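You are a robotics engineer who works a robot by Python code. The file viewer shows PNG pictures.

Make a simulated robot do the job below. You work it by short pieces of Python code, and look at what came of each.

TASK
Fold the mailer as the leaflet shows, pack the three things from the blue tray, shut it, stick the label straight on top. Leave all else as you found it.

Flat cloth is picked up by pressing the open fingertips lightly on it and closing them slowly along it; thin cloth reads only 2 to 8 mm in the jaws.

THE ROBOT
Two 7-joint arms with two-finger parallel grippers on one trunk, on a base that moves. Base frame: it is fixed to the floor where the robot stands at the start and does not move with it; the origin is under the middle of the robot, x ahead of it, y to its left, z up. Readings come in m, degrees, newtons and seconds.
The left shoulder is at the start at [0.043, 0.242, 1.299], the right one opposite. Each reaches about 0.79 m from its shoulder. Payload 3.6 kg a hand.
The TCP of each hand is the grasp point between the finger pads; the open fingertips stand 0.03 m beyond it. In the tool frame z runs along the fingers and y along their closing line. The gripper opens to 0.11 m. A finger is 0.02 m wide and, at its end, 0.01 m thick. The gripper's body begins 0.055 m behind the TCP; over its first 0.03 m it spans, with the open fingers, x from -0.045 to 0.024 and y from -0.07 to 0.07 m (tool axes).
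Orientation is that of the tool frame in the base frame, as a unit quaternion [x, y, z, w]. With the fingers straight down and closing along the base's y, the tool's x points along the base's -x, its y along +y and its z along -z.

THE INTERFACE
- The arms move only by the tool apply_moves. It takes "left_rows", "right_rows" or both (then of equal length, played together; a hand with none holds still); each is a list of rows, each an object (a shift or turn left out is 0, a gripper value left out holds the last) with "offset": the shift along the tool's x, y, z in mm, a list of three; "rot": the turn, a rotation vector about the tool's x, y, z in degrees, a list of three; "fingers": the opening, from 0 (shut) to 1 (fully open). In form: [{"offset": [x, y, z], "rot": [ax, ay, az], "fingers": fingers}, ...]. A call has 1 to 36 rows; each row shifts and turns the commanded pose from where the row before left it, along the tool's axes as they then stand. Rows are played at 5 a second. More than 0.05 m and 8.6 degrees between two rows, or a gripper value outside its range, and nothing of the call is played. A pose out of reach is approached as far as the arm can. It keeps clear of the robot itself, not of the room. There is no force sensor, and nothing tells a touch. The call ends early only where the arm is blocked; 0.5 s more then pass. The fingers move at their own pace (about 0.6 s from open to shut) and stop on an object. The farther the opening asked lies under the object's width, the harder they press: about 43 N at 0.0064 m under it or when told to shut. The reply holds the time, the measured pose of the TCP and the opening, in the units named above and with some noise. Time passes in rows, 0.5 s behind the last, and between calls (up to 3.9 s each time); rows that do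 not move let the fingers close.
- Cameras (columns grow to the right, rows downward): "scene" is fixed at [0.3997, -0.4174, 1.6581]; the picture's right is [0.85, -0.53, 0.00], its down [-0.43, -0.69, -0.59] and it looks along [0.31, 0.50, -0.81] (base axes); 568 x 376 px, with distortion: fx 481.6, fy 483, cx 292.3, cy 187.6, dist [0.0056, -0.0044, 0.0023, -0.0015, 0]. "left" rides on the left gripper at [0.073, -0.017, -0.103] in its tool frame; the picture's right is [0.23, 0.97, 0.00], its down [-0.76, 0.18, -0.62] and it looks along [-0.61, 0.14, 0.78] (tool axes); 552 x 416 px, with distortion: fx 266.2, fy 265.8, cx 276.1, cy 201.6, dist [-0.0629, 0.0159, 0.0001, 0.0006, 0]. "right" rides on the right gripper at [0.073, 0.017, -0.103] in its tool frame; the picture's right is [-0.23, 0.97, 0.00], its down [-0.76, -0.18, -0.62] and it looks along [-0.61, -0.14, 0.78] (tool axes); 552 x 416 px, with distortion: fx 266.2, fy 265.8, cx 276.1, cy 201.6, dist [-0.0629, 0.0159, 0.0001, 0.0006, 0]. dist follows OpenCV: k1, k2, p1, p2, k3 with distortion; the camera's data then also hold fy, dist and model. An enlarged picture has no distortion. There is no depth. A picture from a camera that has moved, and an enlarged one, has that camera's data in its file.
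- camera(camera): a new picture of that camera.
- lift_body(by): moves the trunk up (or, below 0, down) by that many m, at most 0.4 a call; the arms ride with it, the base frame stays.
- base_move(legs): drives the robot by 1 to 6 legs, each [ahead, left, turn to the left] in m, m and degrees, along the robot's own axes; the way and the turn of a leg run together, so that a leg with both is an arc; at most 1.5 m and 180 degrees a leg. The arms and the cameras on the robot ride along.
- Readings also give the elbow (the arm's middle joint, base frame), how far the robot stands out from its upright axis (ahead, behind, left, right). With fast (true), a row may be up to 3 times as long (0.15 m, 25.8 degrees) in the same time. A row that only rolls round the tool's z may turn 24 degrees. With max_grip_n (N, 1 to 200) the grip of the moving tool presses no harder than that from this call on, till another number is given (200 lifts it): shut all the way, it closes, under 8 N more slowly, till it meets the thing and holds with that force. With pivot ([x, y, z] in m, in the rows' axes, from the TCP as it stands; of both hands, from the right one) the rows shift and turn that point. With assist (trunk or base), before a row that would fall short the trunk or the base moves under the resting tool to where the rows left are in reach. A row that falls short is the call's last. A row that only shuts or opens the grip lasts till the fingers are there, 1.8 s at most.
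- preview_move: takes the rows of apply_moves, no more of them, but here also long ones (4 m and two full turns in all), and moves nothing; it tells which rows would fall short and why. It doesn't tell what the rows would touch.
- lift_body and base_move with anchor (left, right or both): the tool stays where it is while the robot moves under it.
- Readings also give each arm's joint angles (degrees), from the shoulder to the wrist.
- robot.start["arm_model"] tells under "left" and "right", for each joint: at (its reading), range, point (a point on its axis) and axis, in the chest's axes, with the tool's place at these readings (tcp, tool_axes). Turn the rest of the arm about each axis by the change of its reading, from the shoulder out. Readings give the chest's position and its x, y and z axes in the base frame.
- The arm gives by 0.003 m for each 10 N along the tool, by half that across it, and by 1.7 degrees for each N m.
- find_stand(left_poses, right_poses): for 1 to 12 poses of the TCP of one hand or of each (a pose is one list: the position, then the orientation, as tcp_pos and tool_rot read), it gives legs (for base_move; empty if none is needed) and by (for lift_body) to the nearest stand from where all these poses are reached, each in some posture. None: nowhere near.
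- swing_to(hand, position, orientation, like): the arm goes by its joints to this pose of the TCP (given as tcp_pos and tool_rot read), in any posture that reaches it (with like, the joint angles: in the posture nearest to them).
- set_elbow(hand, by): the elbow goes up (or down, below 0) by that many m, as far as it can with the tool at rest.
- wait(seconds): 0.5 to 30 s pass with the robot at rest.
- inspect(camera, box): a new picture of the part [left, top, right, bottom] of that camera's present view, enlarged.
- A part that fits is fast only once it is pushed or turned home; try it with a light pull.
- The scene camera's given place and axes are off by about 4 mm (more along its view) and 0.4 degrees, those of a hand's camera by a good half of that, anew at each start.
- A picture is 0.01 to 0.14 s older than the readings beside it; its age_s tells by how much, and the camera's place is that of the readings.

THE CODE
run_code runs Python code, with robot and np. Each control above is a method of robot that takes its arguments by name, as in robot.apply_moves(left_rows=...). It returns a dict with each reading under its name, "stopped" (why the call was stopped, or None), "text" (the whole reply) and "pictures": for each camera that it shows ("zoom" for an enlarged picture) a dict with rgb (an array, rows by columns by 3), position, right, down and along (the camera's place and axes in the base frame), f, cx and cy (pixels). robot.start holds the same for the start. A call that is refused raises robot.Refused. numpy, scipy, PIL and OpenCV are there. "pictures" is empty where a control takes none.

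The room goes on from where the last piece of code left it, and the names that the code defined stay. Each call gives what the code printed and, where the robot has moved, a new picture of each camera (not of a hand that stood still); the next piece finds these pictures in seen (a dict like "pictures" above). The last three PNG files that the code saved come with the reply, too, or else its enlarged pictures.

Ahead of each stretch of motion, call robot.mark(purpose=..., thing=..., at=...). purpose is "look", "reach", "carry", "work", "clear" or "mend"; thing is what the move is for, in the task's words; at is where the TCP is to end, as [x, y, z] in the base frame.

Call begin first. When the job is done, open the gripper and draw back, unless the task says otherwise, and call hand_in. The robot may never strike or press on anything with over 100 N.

Request:
begin()

```text
The code runs in /workdir/runs/start0.
clock: 0.0
left_tcp_pos: [0.3426, 0.3213, 1.0397]
left_tool_rot: [-0.001, 1.0, 0.0, 0.0]
left_width: 0.1097
left_joint angles: [44.5, 70.3, -48.4, 127.8, 113.3, -115.9, 89.8]
left_elbow: [0.1405, 0.5272, 1.2186]
right_tcp_pos: [0.2847, 0.0193, 1.0631]
right_tool_rot: [0.0, 1.0, 0.0, 0.0]
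right_width: 0.11
right_joint angles: [90.5, 8.7, -96.1, 118.5, -128.4, 103.5, -102.3]
right_elbow: [0.3565, -0.2592, 1.2783]
trunk travel left (down, up): [-0.413, 0.35]
robot x, y, heading: [0.0044, -0.0025, 0.2]
stands out: [0.419, 0.27, 0.602, 0.324]
chest position: [0.024, 0.0001, 1.3011]
chest axes: [[0.9978, 0.0, -0.0655], [0.0, 1.0, -0.0001], [0.0655, 0.0001, 0.9978]]
at 0 s; pictures: scene, right, left
```

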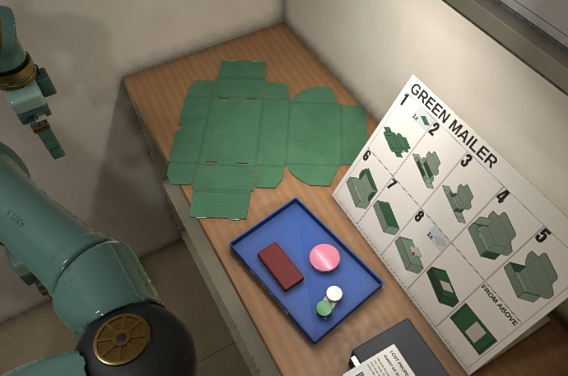

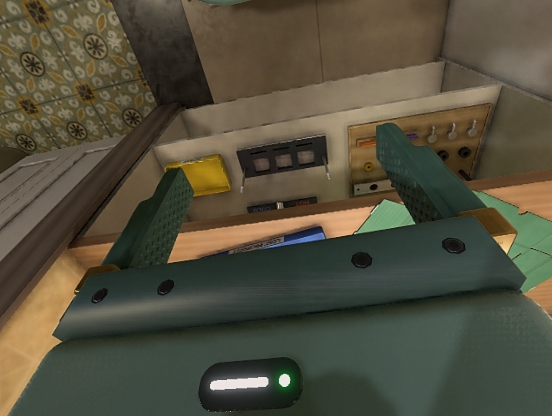

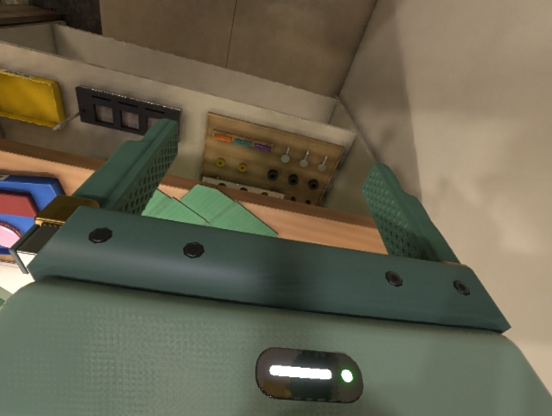

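```python
import cv2, os
from PIL import Image
print(robot.start.keys())
print(robot.start['text'] if 'text' in robot.start else '')
print({k:(v if k!='rgb' else v.shape) for k,v in robot.start['pictures']['scene'].items()})
r=robot.inspect(camera='scene',box=[330,60,568,376])
print({k:(v if k!='rgb' else v.shape) for k,v in r['pictures']['zoom'].items()})
r=robot.inspect(camera='scene',box=[150,40,390,230])
r=robot.inspect(camera='scene',box=[215,185,470,376])
```

```text
dict_keys(['stopped', 'text', 'clock', 'left_tcp_pos', 'left_tool_rot', 'left_width', 'left_joint angles', 'left_elbow', 'right_tcp_pos', 'right_tool_rot', 'right_width', 'right_joint angles', 'right_elbow', 'trunk travel left (down, up)', 'robot x, y, heading', 'stands out', 'chest position', 'chest axes', 'pictures', 'arm_model'])
clock: 0.0
left_tcp_pos: [0.3426, 0.3213, 1.0397]
left_tool_rot: [-0.001, 1.0, 0.0, 0.0]
left_width: 0.1097
left_joint angles: [44.5, 70.3, -48.4, 127.8, 113.3, -115.9, 89.8]
left_elbow: [0.1405, 0.5272, 1.2186]
right_tcp_pos: [0.2847, 0.0193, 1.0631]
right_tool_rot: [0.0, 1.0, 0.0, 0.0]
right_width: 0.11
right_joint angles: [90.5, 8.7, -96.1, 118.5, -128.4, 103.5, -102.3]
right_elbow: [0.3565, -0.2592, 1.2783]
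trunk travel left (down, up): [-0.413, 0.35]
robot x, y, heading: [0.0044, -0.0025, 0.2]
stands out: [0.419, 0.27, 0.602, 0.324]
chest position: [0.024, 0.0001, 1.3011]
chest axes: [[0.9978, 0.0, -0.0655], [0.0, 1.0, -0.0001], [0.0655, 0.0001, 0.9978]]
{'position': array([ 0.3997, -0.4174,  1.6581]), 'right': array([ 0.8495, -0.5276,  0.    ]), 'down': array([-0.4263, -0.6864, -0.5892]), 'along': array([ 0.3108,  0.5005, -0.808 ]), 'f': 481.6, 'cx': 292.3, 'cy': 187.6, 'fy': 483.0, 'dist': array([ 0.0056, -0.0044,  0.0023, -0.0015,  0.    ]), 'model': 'radial', 'age_s': 0.033, 'rgb': (376, 568, 3)}
{'position': array([ 0.3997, -0.4174,  1.6581]), 'right': array([ 0.8495, -0.5276,  0.    ]), 'down': array([-0.4263, -0.6864, -0.5892]), 'along': array([ 0.3108,  0.5005, -0.808 ]), 'f': 575.6, 'cx': 217.7, 'cy': 152.7, 'age_s': 0.033, 'rgb': (377, 568, 3)}
at 0 s; pictures: 002_zoom.png, 003_zoom.png, 004_zoom.png
```

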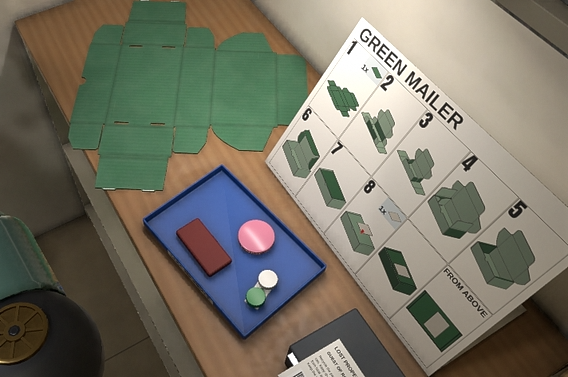

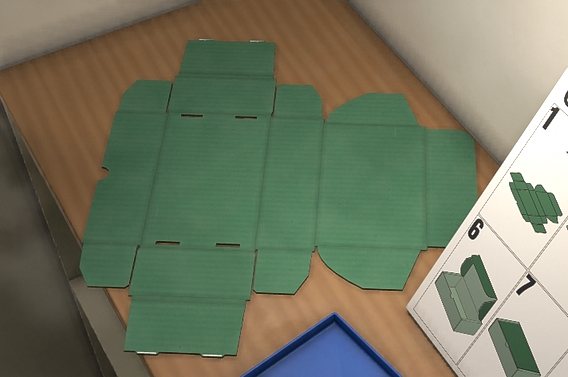

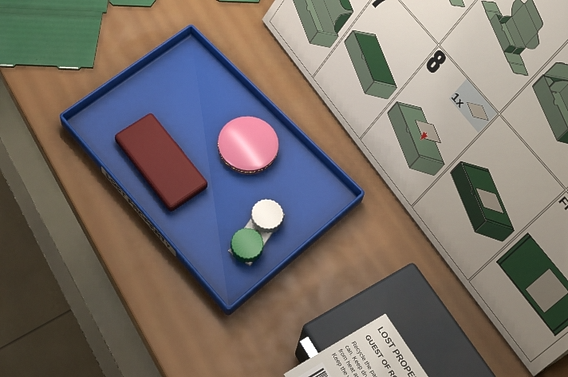

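```python
def zoom(box,cam='scene',name=None):
    r=robot.inspect(camera=cam,box=box)
    p=r['pictures']['zoom']
    if name: Image.fromarray(p['rgb']).save(name)
    return p
z=[zoom(b) for b in ([375,90,455,190],[405,130,505,230],[460,190,568,310])]
```

```text
at 0 s; pictures: 005_zoom.png, 006_zoom.png, 007_zoom.png
```

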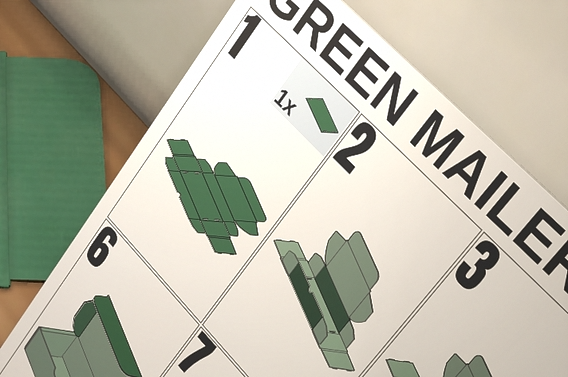

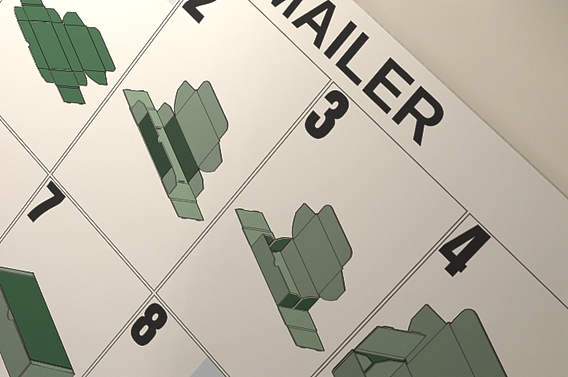

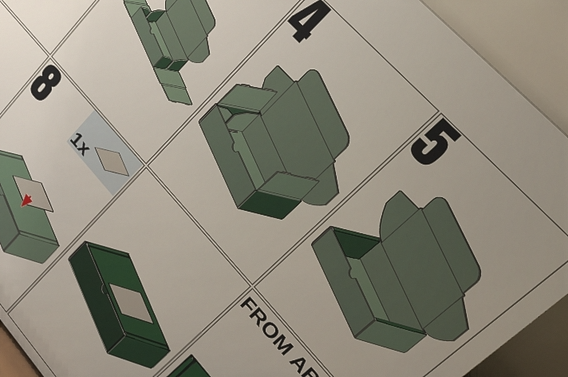

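```python
z2=[zoom(b) for b in ([335,145,435,245],[385,205,505,355],[330,300,470,376])]
```

```text
at 0 s; pictures: 008_zoom.png, 009_zoom.png, 010_zoom.png
```

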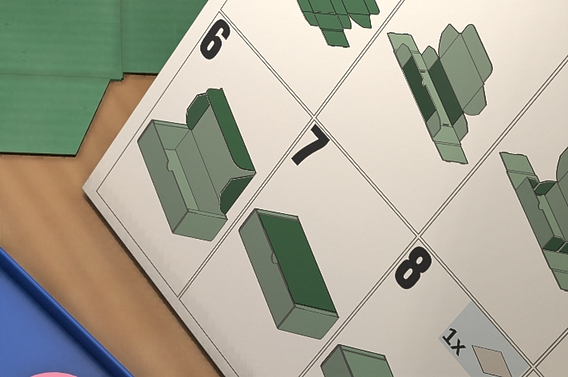

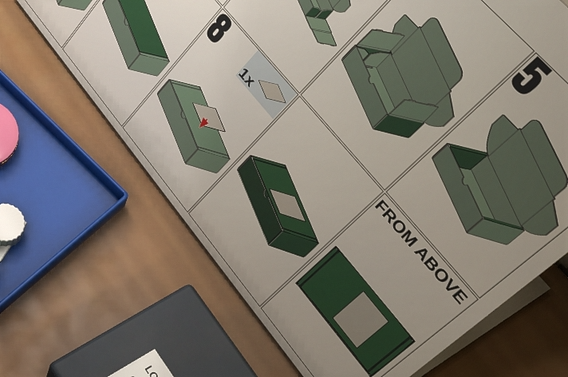

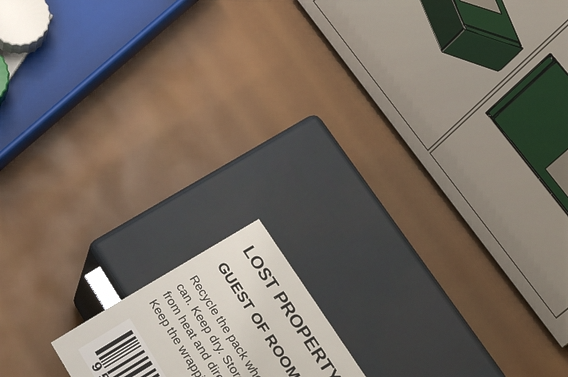

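```python
from scipy.spatial.transform import Rotation as Rot
def ray(p,u,v):
    if 'dist' in p and p.get('dist') is not None:
        K=np.array([[p['f'],0,p['cx']],[0,p.get('fy',p['f']),p['cy']],[0,0,1]])
        xy=cv2.undistortPoints(np.array([[[u,v]]],float),K,np.array(p['dist'],float))[0,0]
    else:
        xy=np.array([(u-p['cx'])/p['f'],(v-p['cy'])/p['f']])
    d=np.array(p['right'])*xy[0]+np.array(p['down'])*xy[1]+np.array(p['along'])
    return np.array(p['position']),d/np.linalg.norm(d)
def onz(p,u,v,z):
    o,d=ray(p,u,v); return o+d*(z-o[2])/d[2]
def proj(p,X):
    X=np.atleast_2d(np.array(X,float))-np.array(p['position'])
    c=np.stack([X@np.array(p['right']),X@np.array(p['down']),X@np.array(p['along'])],1)
    x=c[:,0]/c[:,2];y=c[:,1]/c[:,2]
    if 'dist' in p and p.get('dist') is not None:
        k1,k2,p1,p2,k3=p['dist'];r2=x*x+y*y;f=1+k1*r2+k2*r2**2+k3*r2**3
        x,y=x*f+2*p1*x*y+p2*(r2+2*x*x),y*f+p1*(r2+2*y*y)+2*p2*x*y
    return np.stack([x*p['f']+p['cx'],y*p.get('fy',p['f'])+p['cy']],1)
def tri(obs):
    A=np.zeros((3,3));b=np.zeros(3);rs=[]
    for p,u,v in obs:
        o,d=ray(p,u,v);M=np.eye(3)-np.outer(d,d);A+=M;b+=M@o;rs.append((o,M))
    X=np.linalg.solve(A,b)
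    return X,[float(np.linalg.norm(M@(X-o))) for o,M in rs]
def panel(c,half=33):
    return zoom([c[0]-int(half*1.45),c[1]-half,c[0]+int(half*1.45),c[1]+half])
cs=[(397,142),(428,168),(458,203),(491,236),(531,277),(362,188),(386,217),(409,254)]
ps=[panel(c) for c in cs]
def rotcrop(p,ang=38):
    im=Image.fromarray(p['rgb']).rotate(ang,resample=Image.BICUBIC)
    return im.crop((64,0,504,376))
W=Image.new('RGB',(440*4,376*2))
for i,p in enumerate(ps): W.paste(rotcrop(p),(440*(i%4),376*(i//4)))
W.crop((0,0,880,752)).save('a.png');W.crop((880,0,1760,752)).save('b.png')
```

```text
Traceback (most recent call last):
  File "code4", line 30, in <module>
    ps=[panel(c) for c in cs]
        ~~~~~^^^
  File "code4", line 28, in panel
    return zoom([c[0]-int(half*1.45),c[1]-half,c[0]+int(half*1.45),c[1]+half])
  File "code2", line 3, in zoom
    r=robot.inspect(camera=cam,box=box)
Refused: 578 is not a number from 0 to 568
at 0 s; pictures: 012_zoom.png, 013_zoom.png, 014_zoom.png
```

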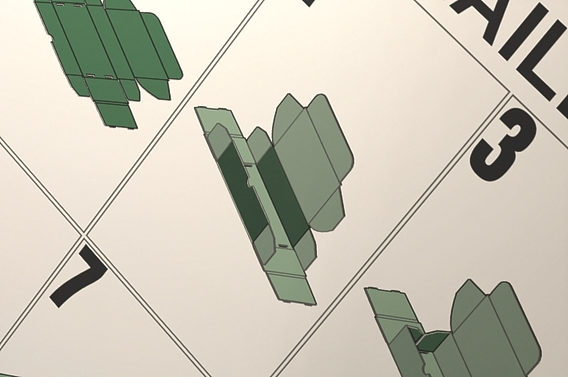

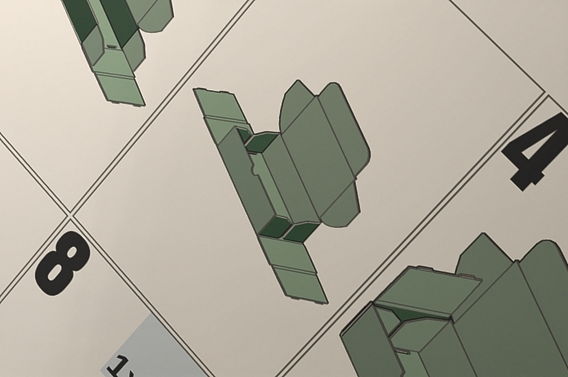

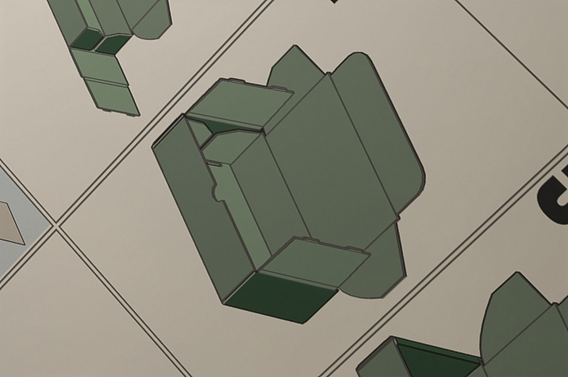

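```python
ps=[panel(c) for c in [(520,277),(362,188),(386,217)]]
```

```text
at 0 s; pictures: 015_zoom.png, 016_zoom.png, 017_zoom.png
```

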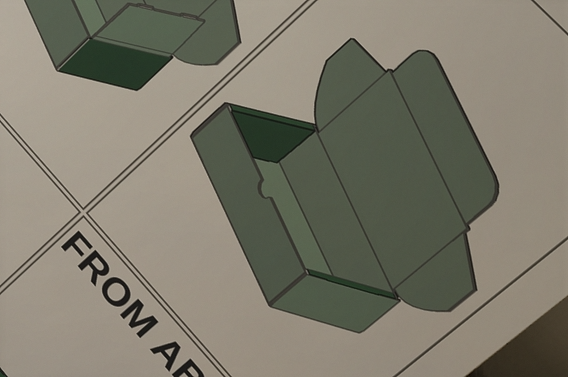

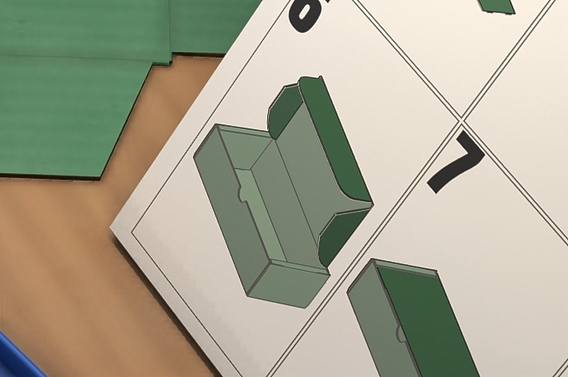

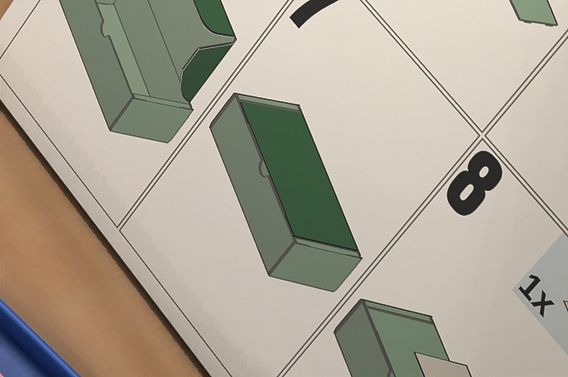

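```python
zm=[zoom(b) for b in ([160,50,300,143],[155,135,295,228],[250,80,390,200])]
```

```text
at 0 s; pictures: 018_zoom.png, 019_zoom.png, 020_zoom.png
```

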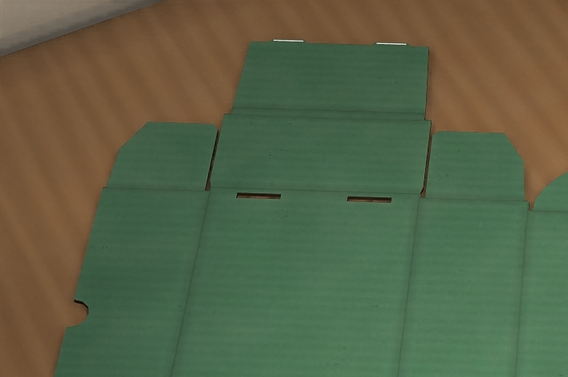

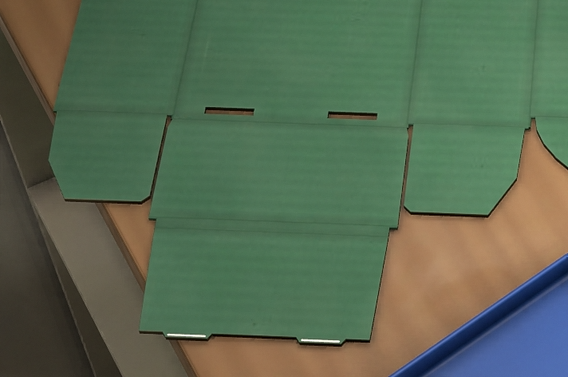

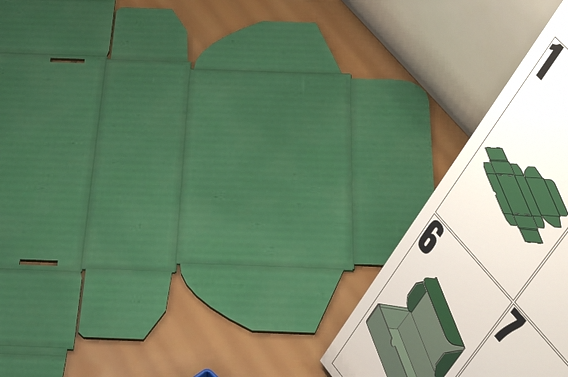

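```python
zl=zoom([130,165,290,260],'left')
zr=zoom([340,170,552,290],'right')
zr2=zoom([180,190,350,270],'right')
print({k:v for k,v in zl.items() if k!='rgb'})
print({k:v for k,v in zr.items() if k!='rgb'})
print(robot.start['arm_model'])
```

```text
{'position': array([0.2709, 0.3047, 1.142 ]), 'right': array([-2.287e-01,  9.735e-01,  5.000e-04]), 'down': array([0.7613, 0.1785, 0.6234]), 'along': array([ 0.6068,  0.1429, -0.7819]), 'f': 899.6, 'cx': 504.8, 'cy': 170.7, 'age_s': 0.037}
{'position': array([0.2116, 0.0366, 1.1643]), 'right': array([0.2283, 0.9736, 0.0021]), 'down': array([ 0.761 , -0.1797,  0.6234]), 'along': array([ 0.6073, -0.1407, -0.7819]), 'f': 646.6, 'cx': -156.0, 'cy': 135.4, 'age_s': 0.05}
{'left': {'at': [44.46, 70.31, -48.39, 127.83, 113.32, -115.92, 89.84], 'range': [[-66.0, 170.0], [-23.0, 147.0], [-147.0, 147.0], [2.0, 144.0], [-164.0, 164.0], [-164.0, 164.0], [-172.0, 172.0]], 'point': [[0.0197, 0.1736, 0.0001], [0.0197, 0.2416, 0.0001], [0.0418, 0.3297, -0.0224], [0.1216, 0.528, -0.0759], [0.2013, 0.4736, -0.0712], [0.3226, 0.3216, -0.0481], [0.3262, 0.3216, -0.103]], 'axis': [[0.0, -1.0, -0.0001], [0.7136, -0.0001, 0.7006], [-0.236, -0.9416, 0.2403], [-0.0955, -0.2236, -0.97], [-0.6191, 0.7764, -0.1181], [-0.8968, -0.0035, 0.4425], [-0.0654, -0.0003, 0.9979]], 'slides': [False, False, False, False, False, False, False], 'tcp': [0.335, 0.3216, -0.2377], 'tool_axes': [[-0.9979, -0.0011, -0.0654], [-0.0011, 1.0, 0.0002], [0.0654, 0.0003, -0.9979]]}, 'right': {'at': [90.5, 8.74, -96.14, 118.45, -128.4, 103.52, -102.26], 'range': [[-66.0, 170.0], [-23.0, 147.0], [-147.0, 147.0], [2.0, 144.0], [-164.0, 164.0], [-164.0, 164.0], [-172.0, 172.0]], 'point': [[0.0197, -0.1738, 0.0001], [0.0197, -0.2418, 0.0001], [0.1122, -0.256, 0.0009], [0.3325, -0.2606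, -0.0002], [0.3289, -0.1645, -0.0104], [0.2629, 0.0189, -0.0294], [0.2665, 0.0189, -0.0842]], 'axis': [[0.0, -1.0, -0.0001], [0.009, 0.0001, -1.0], [0.9884, -0.1519, 0.0089], [0.0073, 0.1056, 0.9944], [-0.3372, 0.9364, -0.0969], [-0.8115, 0.1845, -0.5545], [0.0655, 0.0002, -0.9979]], 'slides': [False, False, False, False, False, False, False], 'tcp': [0.2753, 0.0189, -0.219], 'tool_axes': [[-0.9979, 0.0006, -0.0656], [0.0006, 1.0, 0.0002], [0.0655, 0.0002, -0.9979]]}}
at 0 s; pictures: 021_zoom.png, 022_zoom.png, 023_zoom.png
```

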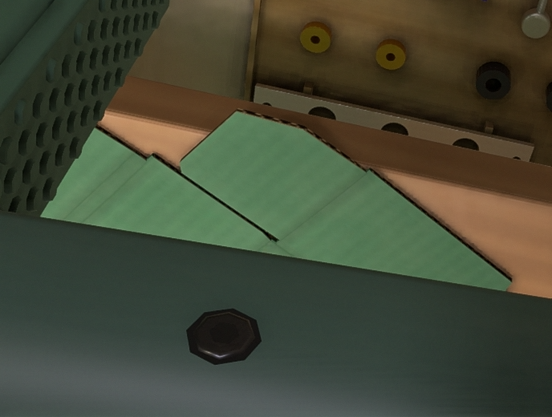

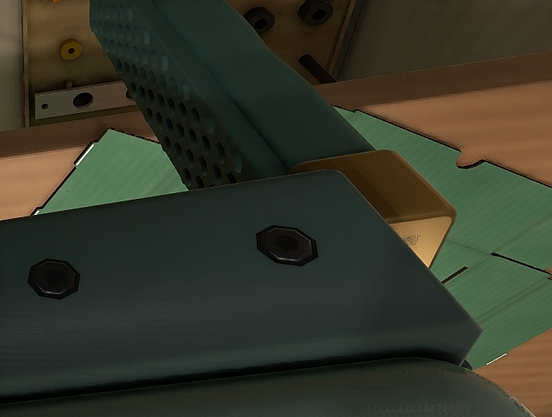

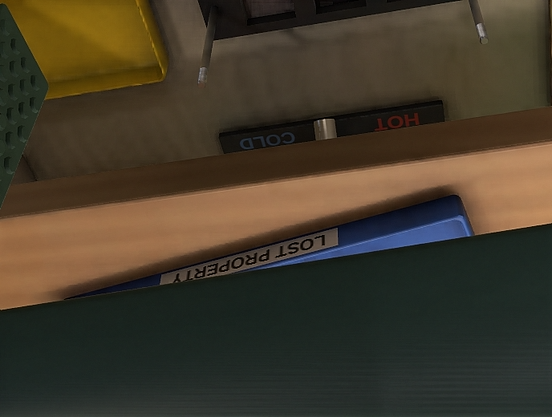

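```python
np.set_printoptions(precision=4,suppress=True)
print(tri([(zl,237,111),(zm[1],65,199)]))
print(tri([(zl,301,126),(zm[1],49,159)]))
print(tri([(zl,276,239),(zm[1],169,116)]))
print(tri([(zl,152,155),(zm[1],150,217)]))
print(tri([(zr,108,129),(zm[1],139,331)]))
print(tri([(zr,492,254),(zm[0],208,189)]))
print(tri([(zr,456,164),(zm[0],87,313)]))
```

```text
(array([0.5053, 0.2433, 0.8289]), [0.0027433998557487775, 0.002743399855748665])
(array([0.5076, 0.2708, 0.8298]), [0.001527869826830317, 0.0015278698268303813])
(array([0.5754, 0.2649, 0.8297]), [0.0023175076525753166, 0.0023175076525753326])
(array([0.538 , 0.2084, 0.829 ]), [0.002245503238401907, 0.002245503238401842])
(array([0.5017, 0.1438, 0.8331]), [0.001705296158420951, 0.0017052961584210057])
(array([0.6929, 0.4317, 0.8356]), [0.0006993646546693877, 0.0006993646546694864])
(array([0.589 , 0.3772, 0.8332]), [0.0002925619939045681, 0.00029256199390453305])
at 0 s; pictures: none, as the robot has not moved
```

```python
def ortho(pics,x0,x1,y0,y1,z,res=0.001,grid=0.05):
    # image: up = +x, left = +y
    xs=np.arange(x1,x0,-res);ys=np.arange(y1,y0,-res)
    X,Y=np.meshgrid(xs,ys,indexing='ij')
    P=np.stack([X.ravel(),Y.ravel(),np.full(X.size,z)],1)
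    out=np.zeros((len(xs),len(ys),3),np.uint8)
    for p in pics:
        uv=proj(p,P).reshape(len(xs),len(ys),2).astype(np.float32)
        h,w=p['rgb'].shape[:2]
        front=((P-np.array(p['position']))@np.array(p['along'])>0).reshape(len(xs),len(ys))
        m=(uv[...,0]>=0)&(uv[...,0]<w-1)&(uv[...,1]>=0)&(uv[...,1]<h-1)&front
        im=cv2.remap(np.ascontiguousarray(p['rgb']),uv[...,0],uv[...,1],cv2.INTER_CUBIC)
        out[m]=im[m]
    if grid:
        for x in np.arange(np.ceil(x0/grid)*grid,x1,grid):
            i=int(round((x1-x)/res));cv2.line(out,(0,i),(8,i),(255,255,0),1);cv2.putText(out,'%.2f'%x,(10,i+4),0,0.35,(255,255,0),1)
            for y in np.arange(np.ceil(y0/grid)*grid,y1,grid):
                j=int(round((y1-y)/res));cv2.circle(out,(j,i),1,(255,255,0),-1)
        for y in np.arange(np.ceil(y0/grid)*grid,y1,grid):
            j=int(round((y1-y)/res));cv2.putText(out,'%.2f'%y,(j-14,12),0,0.35,(255,255,0),1)
    return out
sc0=robot.start['pictures']['scene']
zt=zoom([215,185,400,350])
Image.fromarray(ortho([sc0,zt]+zm,0.40,1.15,-0.45,0.80,0.831,0.00125)).save('top.png')
```

```text
at 0 s; pictures: top.png
```

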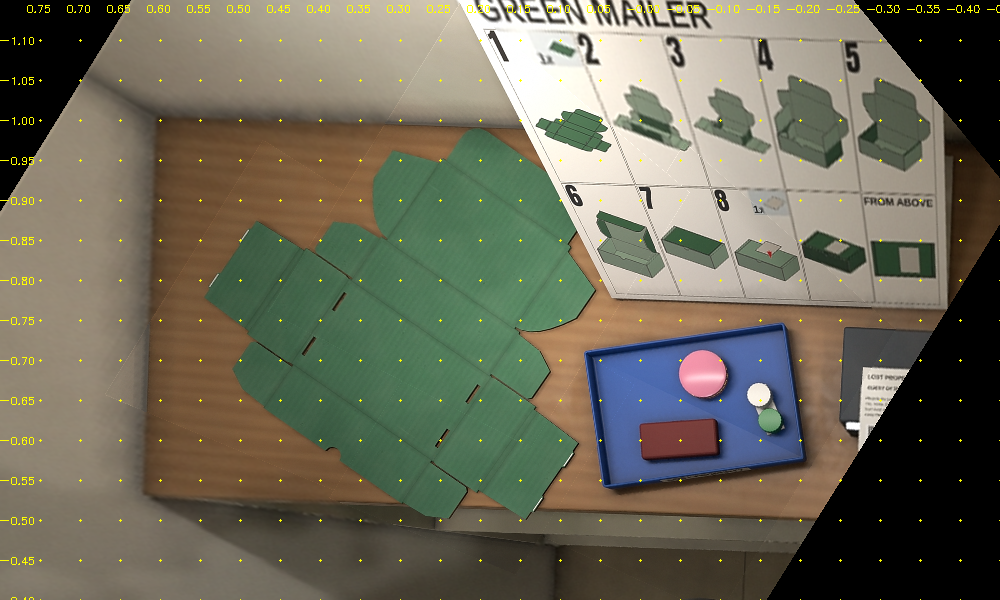

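```python
ZB=0.831
s1=onz(zm[0],237,195,ZB);s2=onz(zm[0],391,200,ZB);s3=onz(zm[1],205,110,ZB);s4=onz(zm[1],377,116,ZB)
print(s1,s2,s3,s4)
C0=(s1+s2+s3+s4)/4
ex=((s3+s4)-(s1+s2));ex/=np.linalg.norm(ex)  # to the right
print(C0,ex,np.degrees(np.arctan2(ex[1],ex[0])), np.degrees(np.arctan2(*(s2-s1)[[1,0]])),np.degrees(np.arctan2(*(s4-s3)[[1,0]])))
def frame(C,ang):
    # ang: heading of +Y(box, to lid) in base frame, deg ; X to the right
    a=np.radians(ang);ey=np.array([np.cos(a),np.sin(a),0]);ex=np.array([np.sin(a),-np.cos(a),0])
    T=np.eye(4);T[:3,0]=ex;T[:3,1]=ey;T[:3,3]=C;return T
def orthoF(pics,T,x0,x1,y0,y1,z=0,res=0.5,grid=20):
    xs=np.arange(x0,x1,res);ys=np.arange(y1,y0,-res)
    Y,X=np.meshgrid(ys,xs,indexing='ij')
    P=np.stack([X.ravel(),Y.ravel(),np.full(X.size,z)],1)/1000@T[:3,:3].T+T[:3,3]
    out=np.zeros((len(ys),len(xs),3),np.uint8)
    for p in pics:
        uv=proj(p,P).reshape(len(ys),len(xs),2).astype(np.float32)
        h,w=p['rgb'].shape[:2]
        front=((P-np.array(p['position']))@np.array(p['along'])>0).reshape(len(ys),len(xs))
        m=(uv[...,0]>=0)&(uv[...,0]<w-1)&(uv[...,1]>=0)&(uv[...,1]<h-1)&front
        im=cv2.remap(np.ascontiguousarray(p['rgb']),uv[...,0],uv[...,1],cv2.INTER_CUBIC)
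        out[m]=im[m]
    if grid:
        for x in np.arange(np.ceil(x0/grid)*grid,x1,grid):
            j=int(round((x-x0)/res));cv2.putText(out,'%d'%x,(j-10,10),0,0.33,(255,255,0),1)
            for y in np.arange(np.ceil(y0/grid)*grid,y1,grid):
                i=int(round((y1-y)/res));cv2.circle(out,(j,i),1,(255,255,0),-1)
        for y in np.arange(np.ceil(y0/grid)*grid,y1,grid):
            i=int(round((y1-y)/res));cv2.putText(out,'%d'%y,(0,i+4),0,0.33,(255,255,0),1)
    return out
ANG=np.degrees(np.arctan2(ex[1],ex[0]))+90
TB=frame(C0,ANG)
Image.fromarray(orthoF([sc0]+zm,TB,-270,270,-140,320,0,0.5)).save('top.png')
```

```text
[0.7071 0.4214 0.831 ] [0.7843 0.3684 0.831 ] [0.5918 0.255  0.831 ] [0.6694 0.2019 0.831 ]
[0.6881 0.3117 0.831 ] [-0.5687 -0.8225  0.    ] -124.65936685259541 -34.492501136525206 -34.40186887635919
at 0 s; pictures: top.png
```

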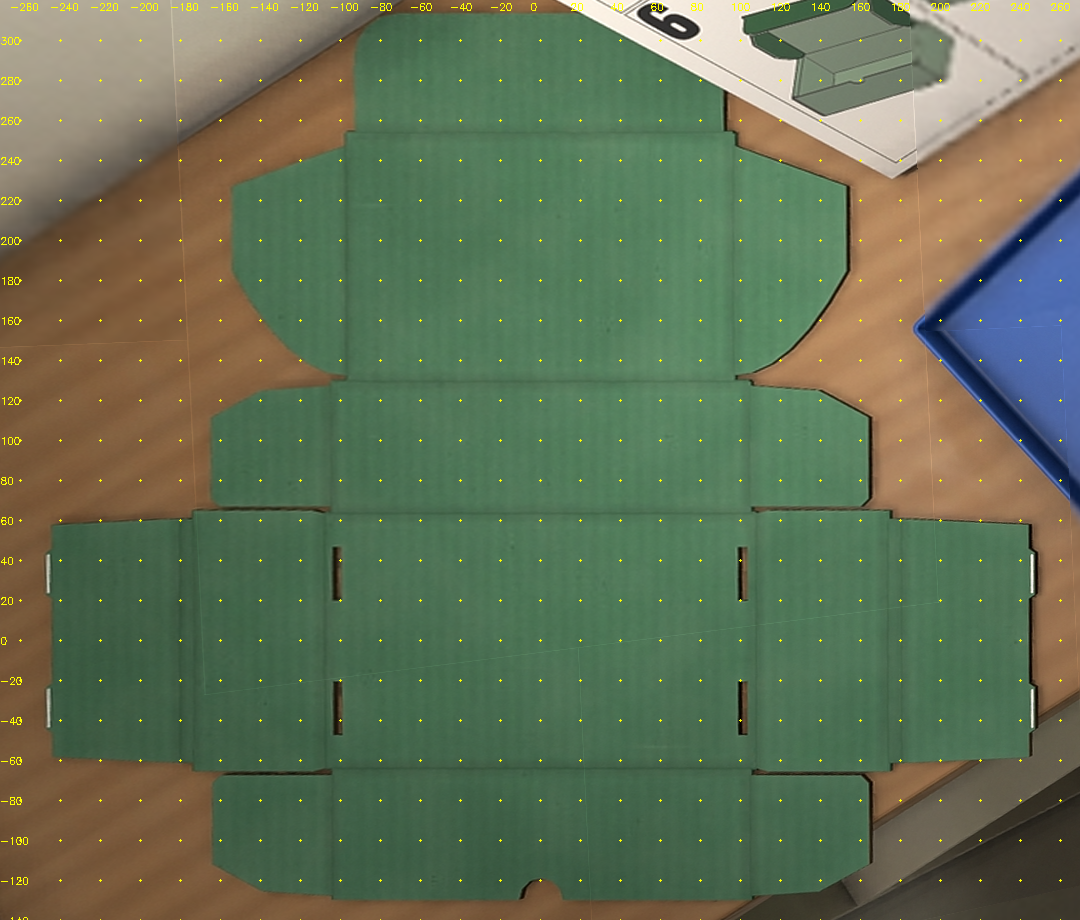

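```python
L0=robot.start['pictures']['left'];R0=robot.start['pictures']['right']
for nm,p in (('sc',sc0),('L',L0),('R',R0)):
    Image.fromarray(p['rgb']).resize((p['rgb'].shape[1]*2,p['rgb'].shape[0]*2),Image.BICUBIC).save('big_%s.png'%nm)
```

```text
at 0 s; pictures: big_sc.png, big_L.png, big_R.png
```

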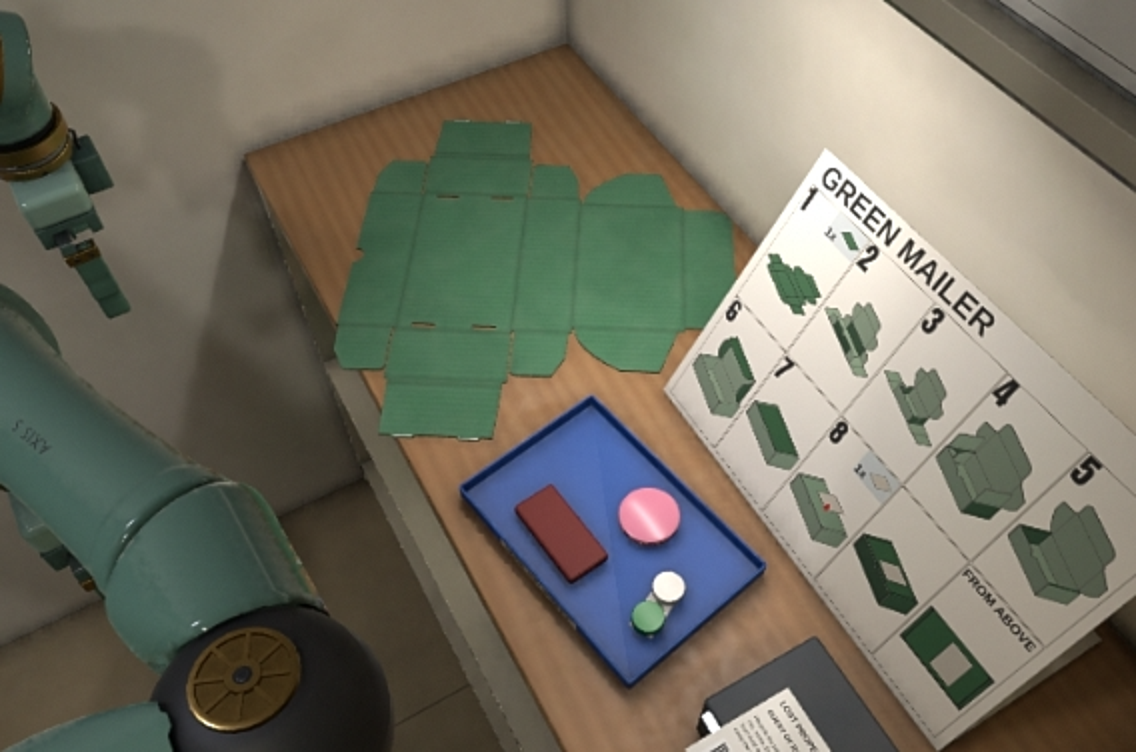

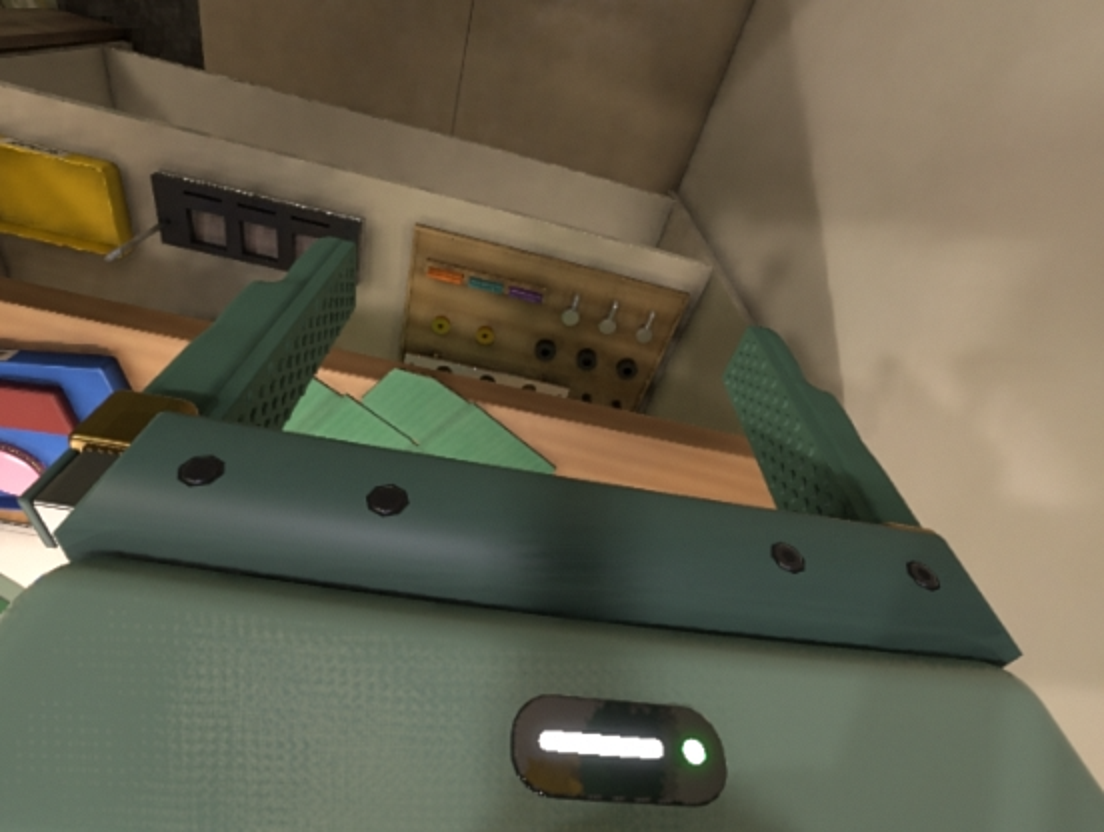

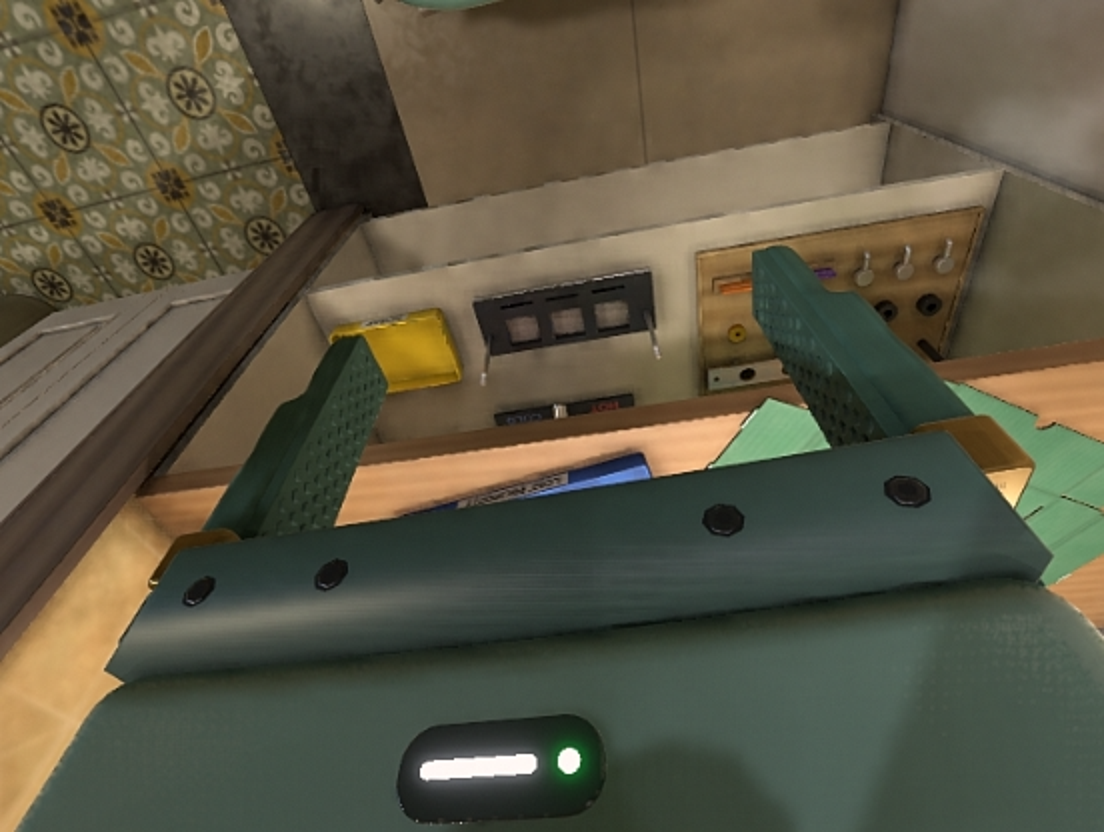

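```python
print('floor/left wall scene',onz(sc0,0,322,0),onz(sc0,180,238,0))
print('floor/left wall L',onz(L0,376,0,0),onz(L0,339,96,0),' R',onz(R0,449,0,0),onz(R0,441,57,0))
print('front of base L',onz(L0,60,24,0),onz(L0,336,98,0),'R',onz(R0,185,108,0),onz(R0,444,60,0))
print('table corners',onz(sc0,123,78,.829),onz(sc0,283,22,.829))
print('table edge L',[onz(L0,u/2,v/2,.829) for u,v in ((0,301),(340,374),(745,458))])
print('table edge R',[onz(R0,u/2,v/2,.829) for u,v in ((140,497),(360,465),(740,415),(1100,362))])
print('shelf corner',tri([(L0,712/2,266/2),(R0,1003/2,171/2)]))
print('table edge zl',onz(zl,110,105,.829),onz(zl,550,204,.829),'lower',onz(zl,130,78,.80),onz(zl,550,165,.80))
f1=zoom([340,150,440,260],'left');f2=zoom([100,105,200,215],'left');f3=zoom([0,50,90,170])
```

```text
floor/left wall scene [-0.1461  0.6579 -0.    ] [0.5308 0.6352 0.    ]
floor/left wall L [0.1963 0.6469 0.    ] [0.5426 0.6408 0.    ]  R [0.3536 0.6445 0.    ] [0.5448 0.6395 0.    ]
front of base L [ 0.5185 -0.461   0.    ] [0.5535 0.6315 0.    ] R [ 0.5078 -0.4438  0.    ] [0.5589 0.6531 0.    ]
table corners [0.5343 0.6176 0.829 ] [1.0033 0.6043 0.829 ]
table edge L [array([ 0.5129, -0.0267,  0.829 ]), array([0.5226, 0.2054, 0.829 ]), array([0.5339, 0.5303, 0.829 ])]
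table edge R [array([ 0.4936, -0.4423,  0.829 ]), array([ 0.5015, -0.2076,  0.829 ]), array([0.5199, 0.1245, 0.829 ]), array([0.5315, 0.4115, 0.829 ])]
shelf corner (array([0.5375, 0.6094, 0.4062]), [0.0021857576988994687, 0.002185757698899379])
table edge zl [0.5173 0.1922 0.829 ] [0.5281 0.3865 0.829 ] lower [0.5229 0.1911 0.8   ] [0.5279 0.3877 0.8   ]
at 0 s; pictures: 025_zoom.png, 026_zoom.png, 027_zoom.png
```

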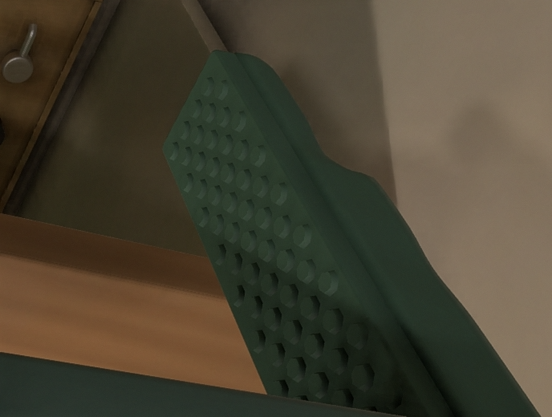

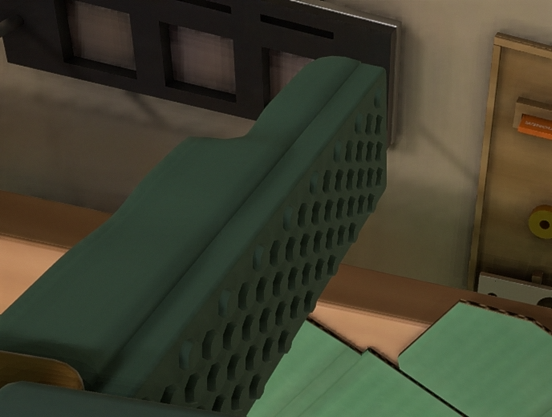

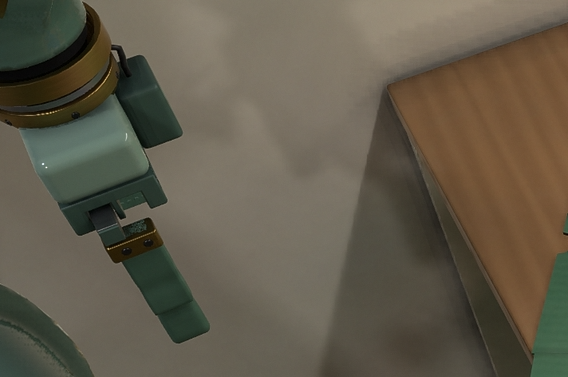

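```python
def pose(r,h):
    T=np.eye(4);T[:3,:3]=Rot.from_quat(r[h+'_tool_rot']).as_matrix();T[:3,3]=r[h+'_tcp_pos'];return T
TL=pose(robot.start,'left')
def ontool(p,u,v,T,axis,val):
    o,d=ray(p,u,v);o=T[:3,:3].T@(o-T[:3,3]);d=T[:3,:3].T@d
    return (o+d*(val-o[axis])/d[axis])*1000
print('f1 on x=10',[ontool(f1,u,v,TL,0,0.01).round(1) for u,v in ((217,52),(238,53),(262,60),(280,85),(322,155),(372,178),(440,280),(540,410),(420,410))])
print('f1 pad end on y=55',[ontool(f1,u,v,TL,1,0.055).round(1) for u,v in ((217,52),(163,150))])
print('f2 on x=10',[ontool(f2,u,v,TL,0,0.01).round(1) for u,v in ((386,68),(360,60),(325,57),(300,70),(245,137),(185,140),(105,225),(0,310))])
print('base front',[onz(R0,220,4,z) for z in (0.03,0.1,0.25)])
def Q(R): return list(Rot.from_matrix(R).as_quat())
for x in (0.6,0.7,0.8,0.9,1.0):
    r=robot.find_stand(left_poses=[[x,0.3,0.86,0,1,0,0]])
    print(x,r['text'])
```

```text
f1 on x=10 [array([10. , 56. , 28.8]), array([10. , 59.9, 30. ]), array([10. , 63.7, 29.4]), array([10. , 64.1, 22.3]), array([10. , 63.5,  4.6]), array([10. , 69.5,  1.2]), array([ 10. ,  69.2, -18.4]), array([ 10. ,  70.7, -37.3]), array([ 10. ,  55.5, -40.1])]
f1 pad end on y=55 [array([10.8, 55. , 27.1]), array([-8.2, 55. , 27.5])]
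f2 on x=10 [array([ 10. , -53.6,  28.7]), array([ 10. , -57.3,  29.5]), array([ 10. , -61.6,  28.1]), array([ 10. , -63. ,  22.7]), array([ 10. , -62.3,   2.9]), array([ 10. , -67.5,  -0.4]), array([ 10. , -66.9, -18.9]), array([ 10. , -68.2, -33.8])]
base front [array([ 0.1861, -0.1568,  0.03  ]), array([ 0.1876, -0.1448,  0.1   ]), array([ 0.191 , -0.1193,  0.25  ])]
0.6 legs: [[0.075, 0.0, 0.0]]
by: -0.1
0.7 legs: [[0.075, 0.0, 0.0]]
by: -0.3
0.8 legs: [[0.225, 0.0, 0.0]]
by: -0.2
0.9 legs: [[0.225, 0.075, 0.0], [0.0, 0.0, -15.0]]
by: -0.3
1.0 legs: [[0.225, 0.3, 0.0], [0.0, 0.0, -60.0]]
by: -0.3
at 0 s; pictures: scene
```

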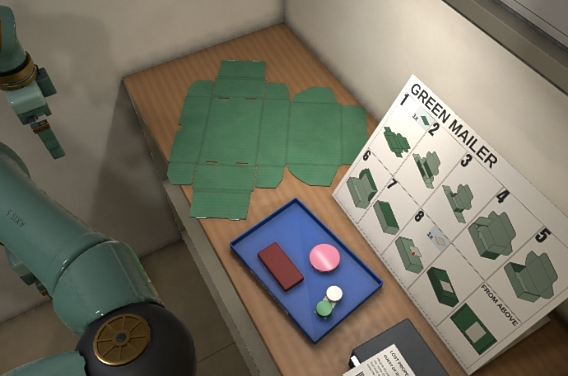

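```python
import time
AM=robot.start['arm_model']
def rotm(ax,a):
    ax=np.array(ax,float);ax/=np.linalg.norm(ax);K=np.array([[0,-ax[2],ax[1]],[ax[2],0,-ax[0]],[-ax[1],ax[0],0]])
    return np.eye(3)+np.sin(a)*K+(1-np.cos(a))*K@K
def chestT(r):
    T=np.eye(4);T[:3,:3]=Rot.from_matrix(np.array(r['chest axes']).T).as_matrix();T[:3,3]=r['chest position'];return T
def fk(h,q,C):
    m=AM[h];T=C.copy();pts=[];axs=[]
    for i in range(7):
        p=np.array(m['point'][i]);a=np.array(m['axis'][i]);a=a/np.linalg.norm(a)
        pts.append(T[:3,:3]@p+T[:3,3]);axs.append(T[:3,:3]@a)
        R=rotm(a,np.radians(q[i]-m['at'][i]));D=np.eye(4);D[:3,:3]=R;D[:3,3]=p-R@p;T=T@D
    E=np.eye(4);E[:3,:3]=Rot.from_matrix(np.array(m['tool_axes']).T).as_matrix();E[:3,3]=m['tcp']
    return T@E,np.array(pts),np.array(axs)
C=chestT(robot.start)
for h in ('left','right'):
    T,pts,axs=fk(h,robot.start[h+'_joint angles'],C);print(T,pts)
r=robot.preview_move(left_rows=[{'offset':[-200,0,100],'rot':[0,0,0]}],right_rows=[{'offset':[-100,0,0]}])
print({k:v for k,v in r.items() if k!='pictures'})
r=robot.preview_move(left_rows=[{'offset':[-400,0,180],'rot':[0,0,0]}])
print({k:v for k,v in r.items() if k!='pictures'})
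```

```text
[[-1.     -0.0009  0.0006  0.343 ]
 [-0.0009  1.      0.0001  0.3217]
 [-0.0006  0.0001 -1.      1.042 ]
 [ 0.      0.      0.      1.    ]] [[0.0437 0.1737 1.2999]
 [0.0437 0.2417 1.2999]
 [0.0643 0.3298 1.276 ]
 [0.1405 0.5281 1.2174]
 [0.2203 0.4737 1.2169]
 [0.3429 0.3217 1.2321]
 [0.3429 0.3217 1.177 ]]
[[-1.     -0.0018  0.0001  0.284 ]
 [-0.0018  1.      0.0012  0.0193]
 [-0.0001  0.0012 -1.      1.0648]
 [ 0.      0.      0.      1.    ]] [[ 0.0437 -0.1737  1.2999]
 [ 0.0437 -0.2417  1.2999]
 [ 0.136  -0.2558  1.2947]
 [ 0.3558 -0.2603  1.2792]
 [ 0.3514 -0.1642  1.2693]
 [ 0.284   0.0191  1.2548]
 [ 0.284   0.0192  1.1999]]
{'stopped': None, 'text': 'every row is in reach', 'every row is in reach': ''}
{'stopped': None, 'text': 'left hand would fall short: row 1 (row 1: the arm is stretched; short by 0.146 m and 0.0 degrees; the last pose is in reach with the trunk moved by -0.3 m; with assist the robot looks for a place from which the rows are in reach)', 'left hand would fall short': 'row 1 (row 1: the arm is stretched; short by 0.146 m and 0.0 degrees; the last pose is in reach with the trunk moved by -0.3 m; with assist the robot looks for a place from which the rows are in reach)'}
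at 0 s; pictures: scene
```

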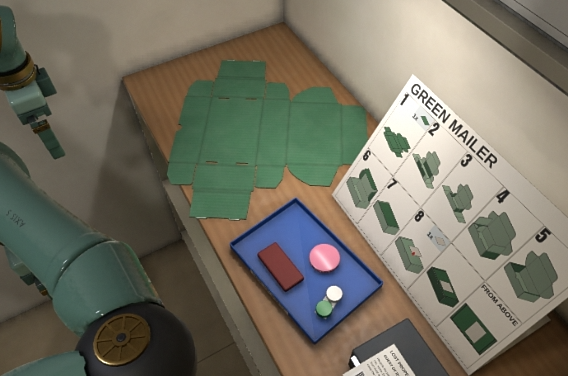

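```python
import re
def probe(x,z,y=0.3213):
    p=robot.start['left_tcp_pos']
    r=robot.preview_move(left_rows=[{'offset':[-(x-p[0])*1000,(y-p[1])*1000,-(z-p[2])*1000],'rot':[0,0,0]}])
    t=r['text'];m=re.search(r'trunk moved by (-?[\d.]+)',t)
    return 'ok' if 'every row' in t else (m.group(1) if m else t[-200:])
t0=time.time()
for x in np.arange(0.58,0.86,0.02):
    print(round(x,2),probe(x,0.86))
print(time.time()-t0)
```

```text
0.58 ok
0.6 -0.1
0.62 -0.15
0.64 -0.2
0.66 -0.25
0.68 -0.25
0.7 -0.3
0.72 -0.25
0.74 -0.3
0.76 -0.35
0.78 -0.3
0.8 -0.3
0.82 -0.15
0.84 -0.3
0.86 -0.3
8.647245168685913
at 0 s; pictures: scene
```

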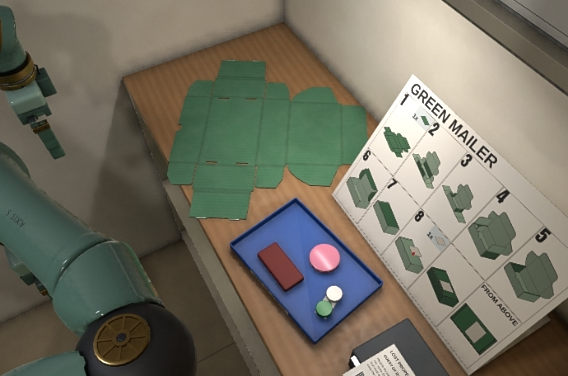

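```python
def probe(x,z,y=0.3213):
    p=robot.start['left_tcp_pos']
    r=robot.preview_move(left_rows=[{'offset':[-(x-p[0])*1000,(y-p[1])*1000,-(z-p[2])*1000],'rot':[0,0,0]}])
    return r['text']
for x in (0.6,0.66,0.7,0.72,0.76,0.78,0.82):
    print(round(x,2),probe(x,0.86)[40:260])
```

```text
0.6 : the arm is stretched; short by 0.013 m and 0.0 degrees; the last pose is in reach with the trunk moved by -0.1 m; with assist the robot looks for a place from which the rows are in reach)
0.66 : the arm is stretched; short by 0.069 m and 0.0 degrees; the last pose is in reach with the trunk moved by -0.25 m; with assist the robot looks for a place from which the rows are in reach)
0.7 : the arm is stretched; short by 0.106 m and 0.0 degrees; the last pose is in reach with the trunk moved by -0.3 m; with assist the robot looks for a place from which the rows are in reach)
0.72 : the arm is stretched; short by 0.125 m and 0.0 degrees; the last pose is in reach with the trunk moved by -0.25 m; with assist the robot looks for a place from which the rows are in reach)
0.76 : the arm is stretched; short by 0.163 m and 0.0 degrees; the last pose is in reach with the trunk moved by -0.35 m; with assist the robot looks for a place from which the rows are in reach)
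0.78 : the arm is stretched; short by 0.182 m and 0.0 degrees; no clear posture reaches the last pose from here; it does with the base 0.1 m ahead and 0.0 to the left and the trunk moved by -0.3; with assist the robot looks f
0.82 : the arm is stretched; short by 0.219 m and 0.0 degrees; no clear posture reaches the last pose from here; it does with the base 0.2 m ahead and 0.0 to the left and the trunk moved by -0.15; with assist the robot looks
at 0 s; pictures: scene
```

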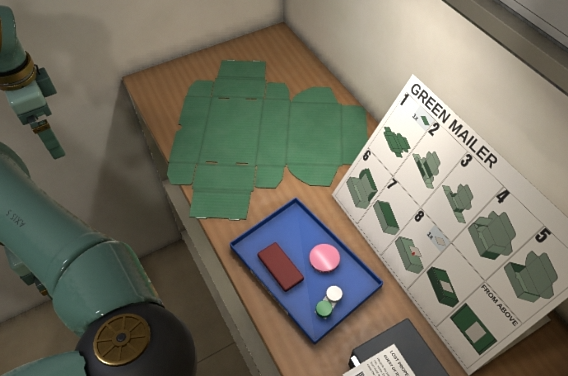

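```python
def brief(r):
    for k in ('clock','stopped','left_tcp_pos','left_tool_rot','left_width','left_elbow','left_joint angles','right_tcp_pos','right_tool_rot','right_width','right_elbow','right_joint angles','robot x, y, heading','stands out','chest position'):
        if k in r: print(k,r[k])
robot.mark(purpose='reach',thing='mailer',at=[0.563,0.321,0.90])
r=robot.base_move(legs=[[0.22,0,0]]);brief(r)
if not r['stopped']:
    r=robot.lift_body(by=-0.13);brief(r);print(r['chest axes'])
last=r
```

```text
clock 3.1
stopped None
left_tcp_pos [0.5617, 0.321, 1.0406]
left_tool_rot [-0.001, 1.0, 0.0, 0.0]
left_width 0.1097
left_elbow [0.3624, 0.526, 1.2153]
left_joint angles [44.5, 70.3, -48.4, 127.8, 113.3, -115.9, 89.8]
right_tcp_pos [0.502, 0.0195, 1.0631]
right_tool_rot [0.0, 1.0, 0.0, 0.0]
right_width 0.11
right_elbow [0.5781, -0.2593, 1.2784]
right_joint angles [90.5, 8.7, -96.1, 118.4, -128.4, 103.5, -102.3]
robot x, y, heading [0.2189, 0.0022, 0.2]
stands out [0.418, 0.295, 0.602, 0.324]
chest position [0.2426, 0.0004, 1.2999]
clock 5.2
stopped None
left_tcp_pos [0.5611, 0.3223, 0.9112]
left_tool_rot [-0.001, 1.0, 0.0, 0.001]
left_width 0.1097
left_elbow [0.3732, 0.5419, 1.1133]
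left_joint angles [53.7, 77.3, -55.9, 134.9, 110.4, -107.8, 89.4]
right_tcp_pos [0.512, 0.0194, 0.913]
right_tool_rot [0.0, 0.999, 0.0, -0.045]
right_width 0.11
right_elbow [0.6091, -0.255, 1.1427]
right_joint angles [96.0, 7.9, -100.3, 119.0, -122.5, 96.3, -98.1]
robot x, y, heading [0.2187, 0.0022, 0.2]
stands out [0.454, 0.295, 0.611, 0.323]
chest position [0.2778, -0.0005, 1.1706]
[[0.9869, 0.0, -0.1615], [0.0, 1.0, 0.0], [0.1615, 0.0, 0.9869]]
at 5 s; pictures: scene, right, left
```

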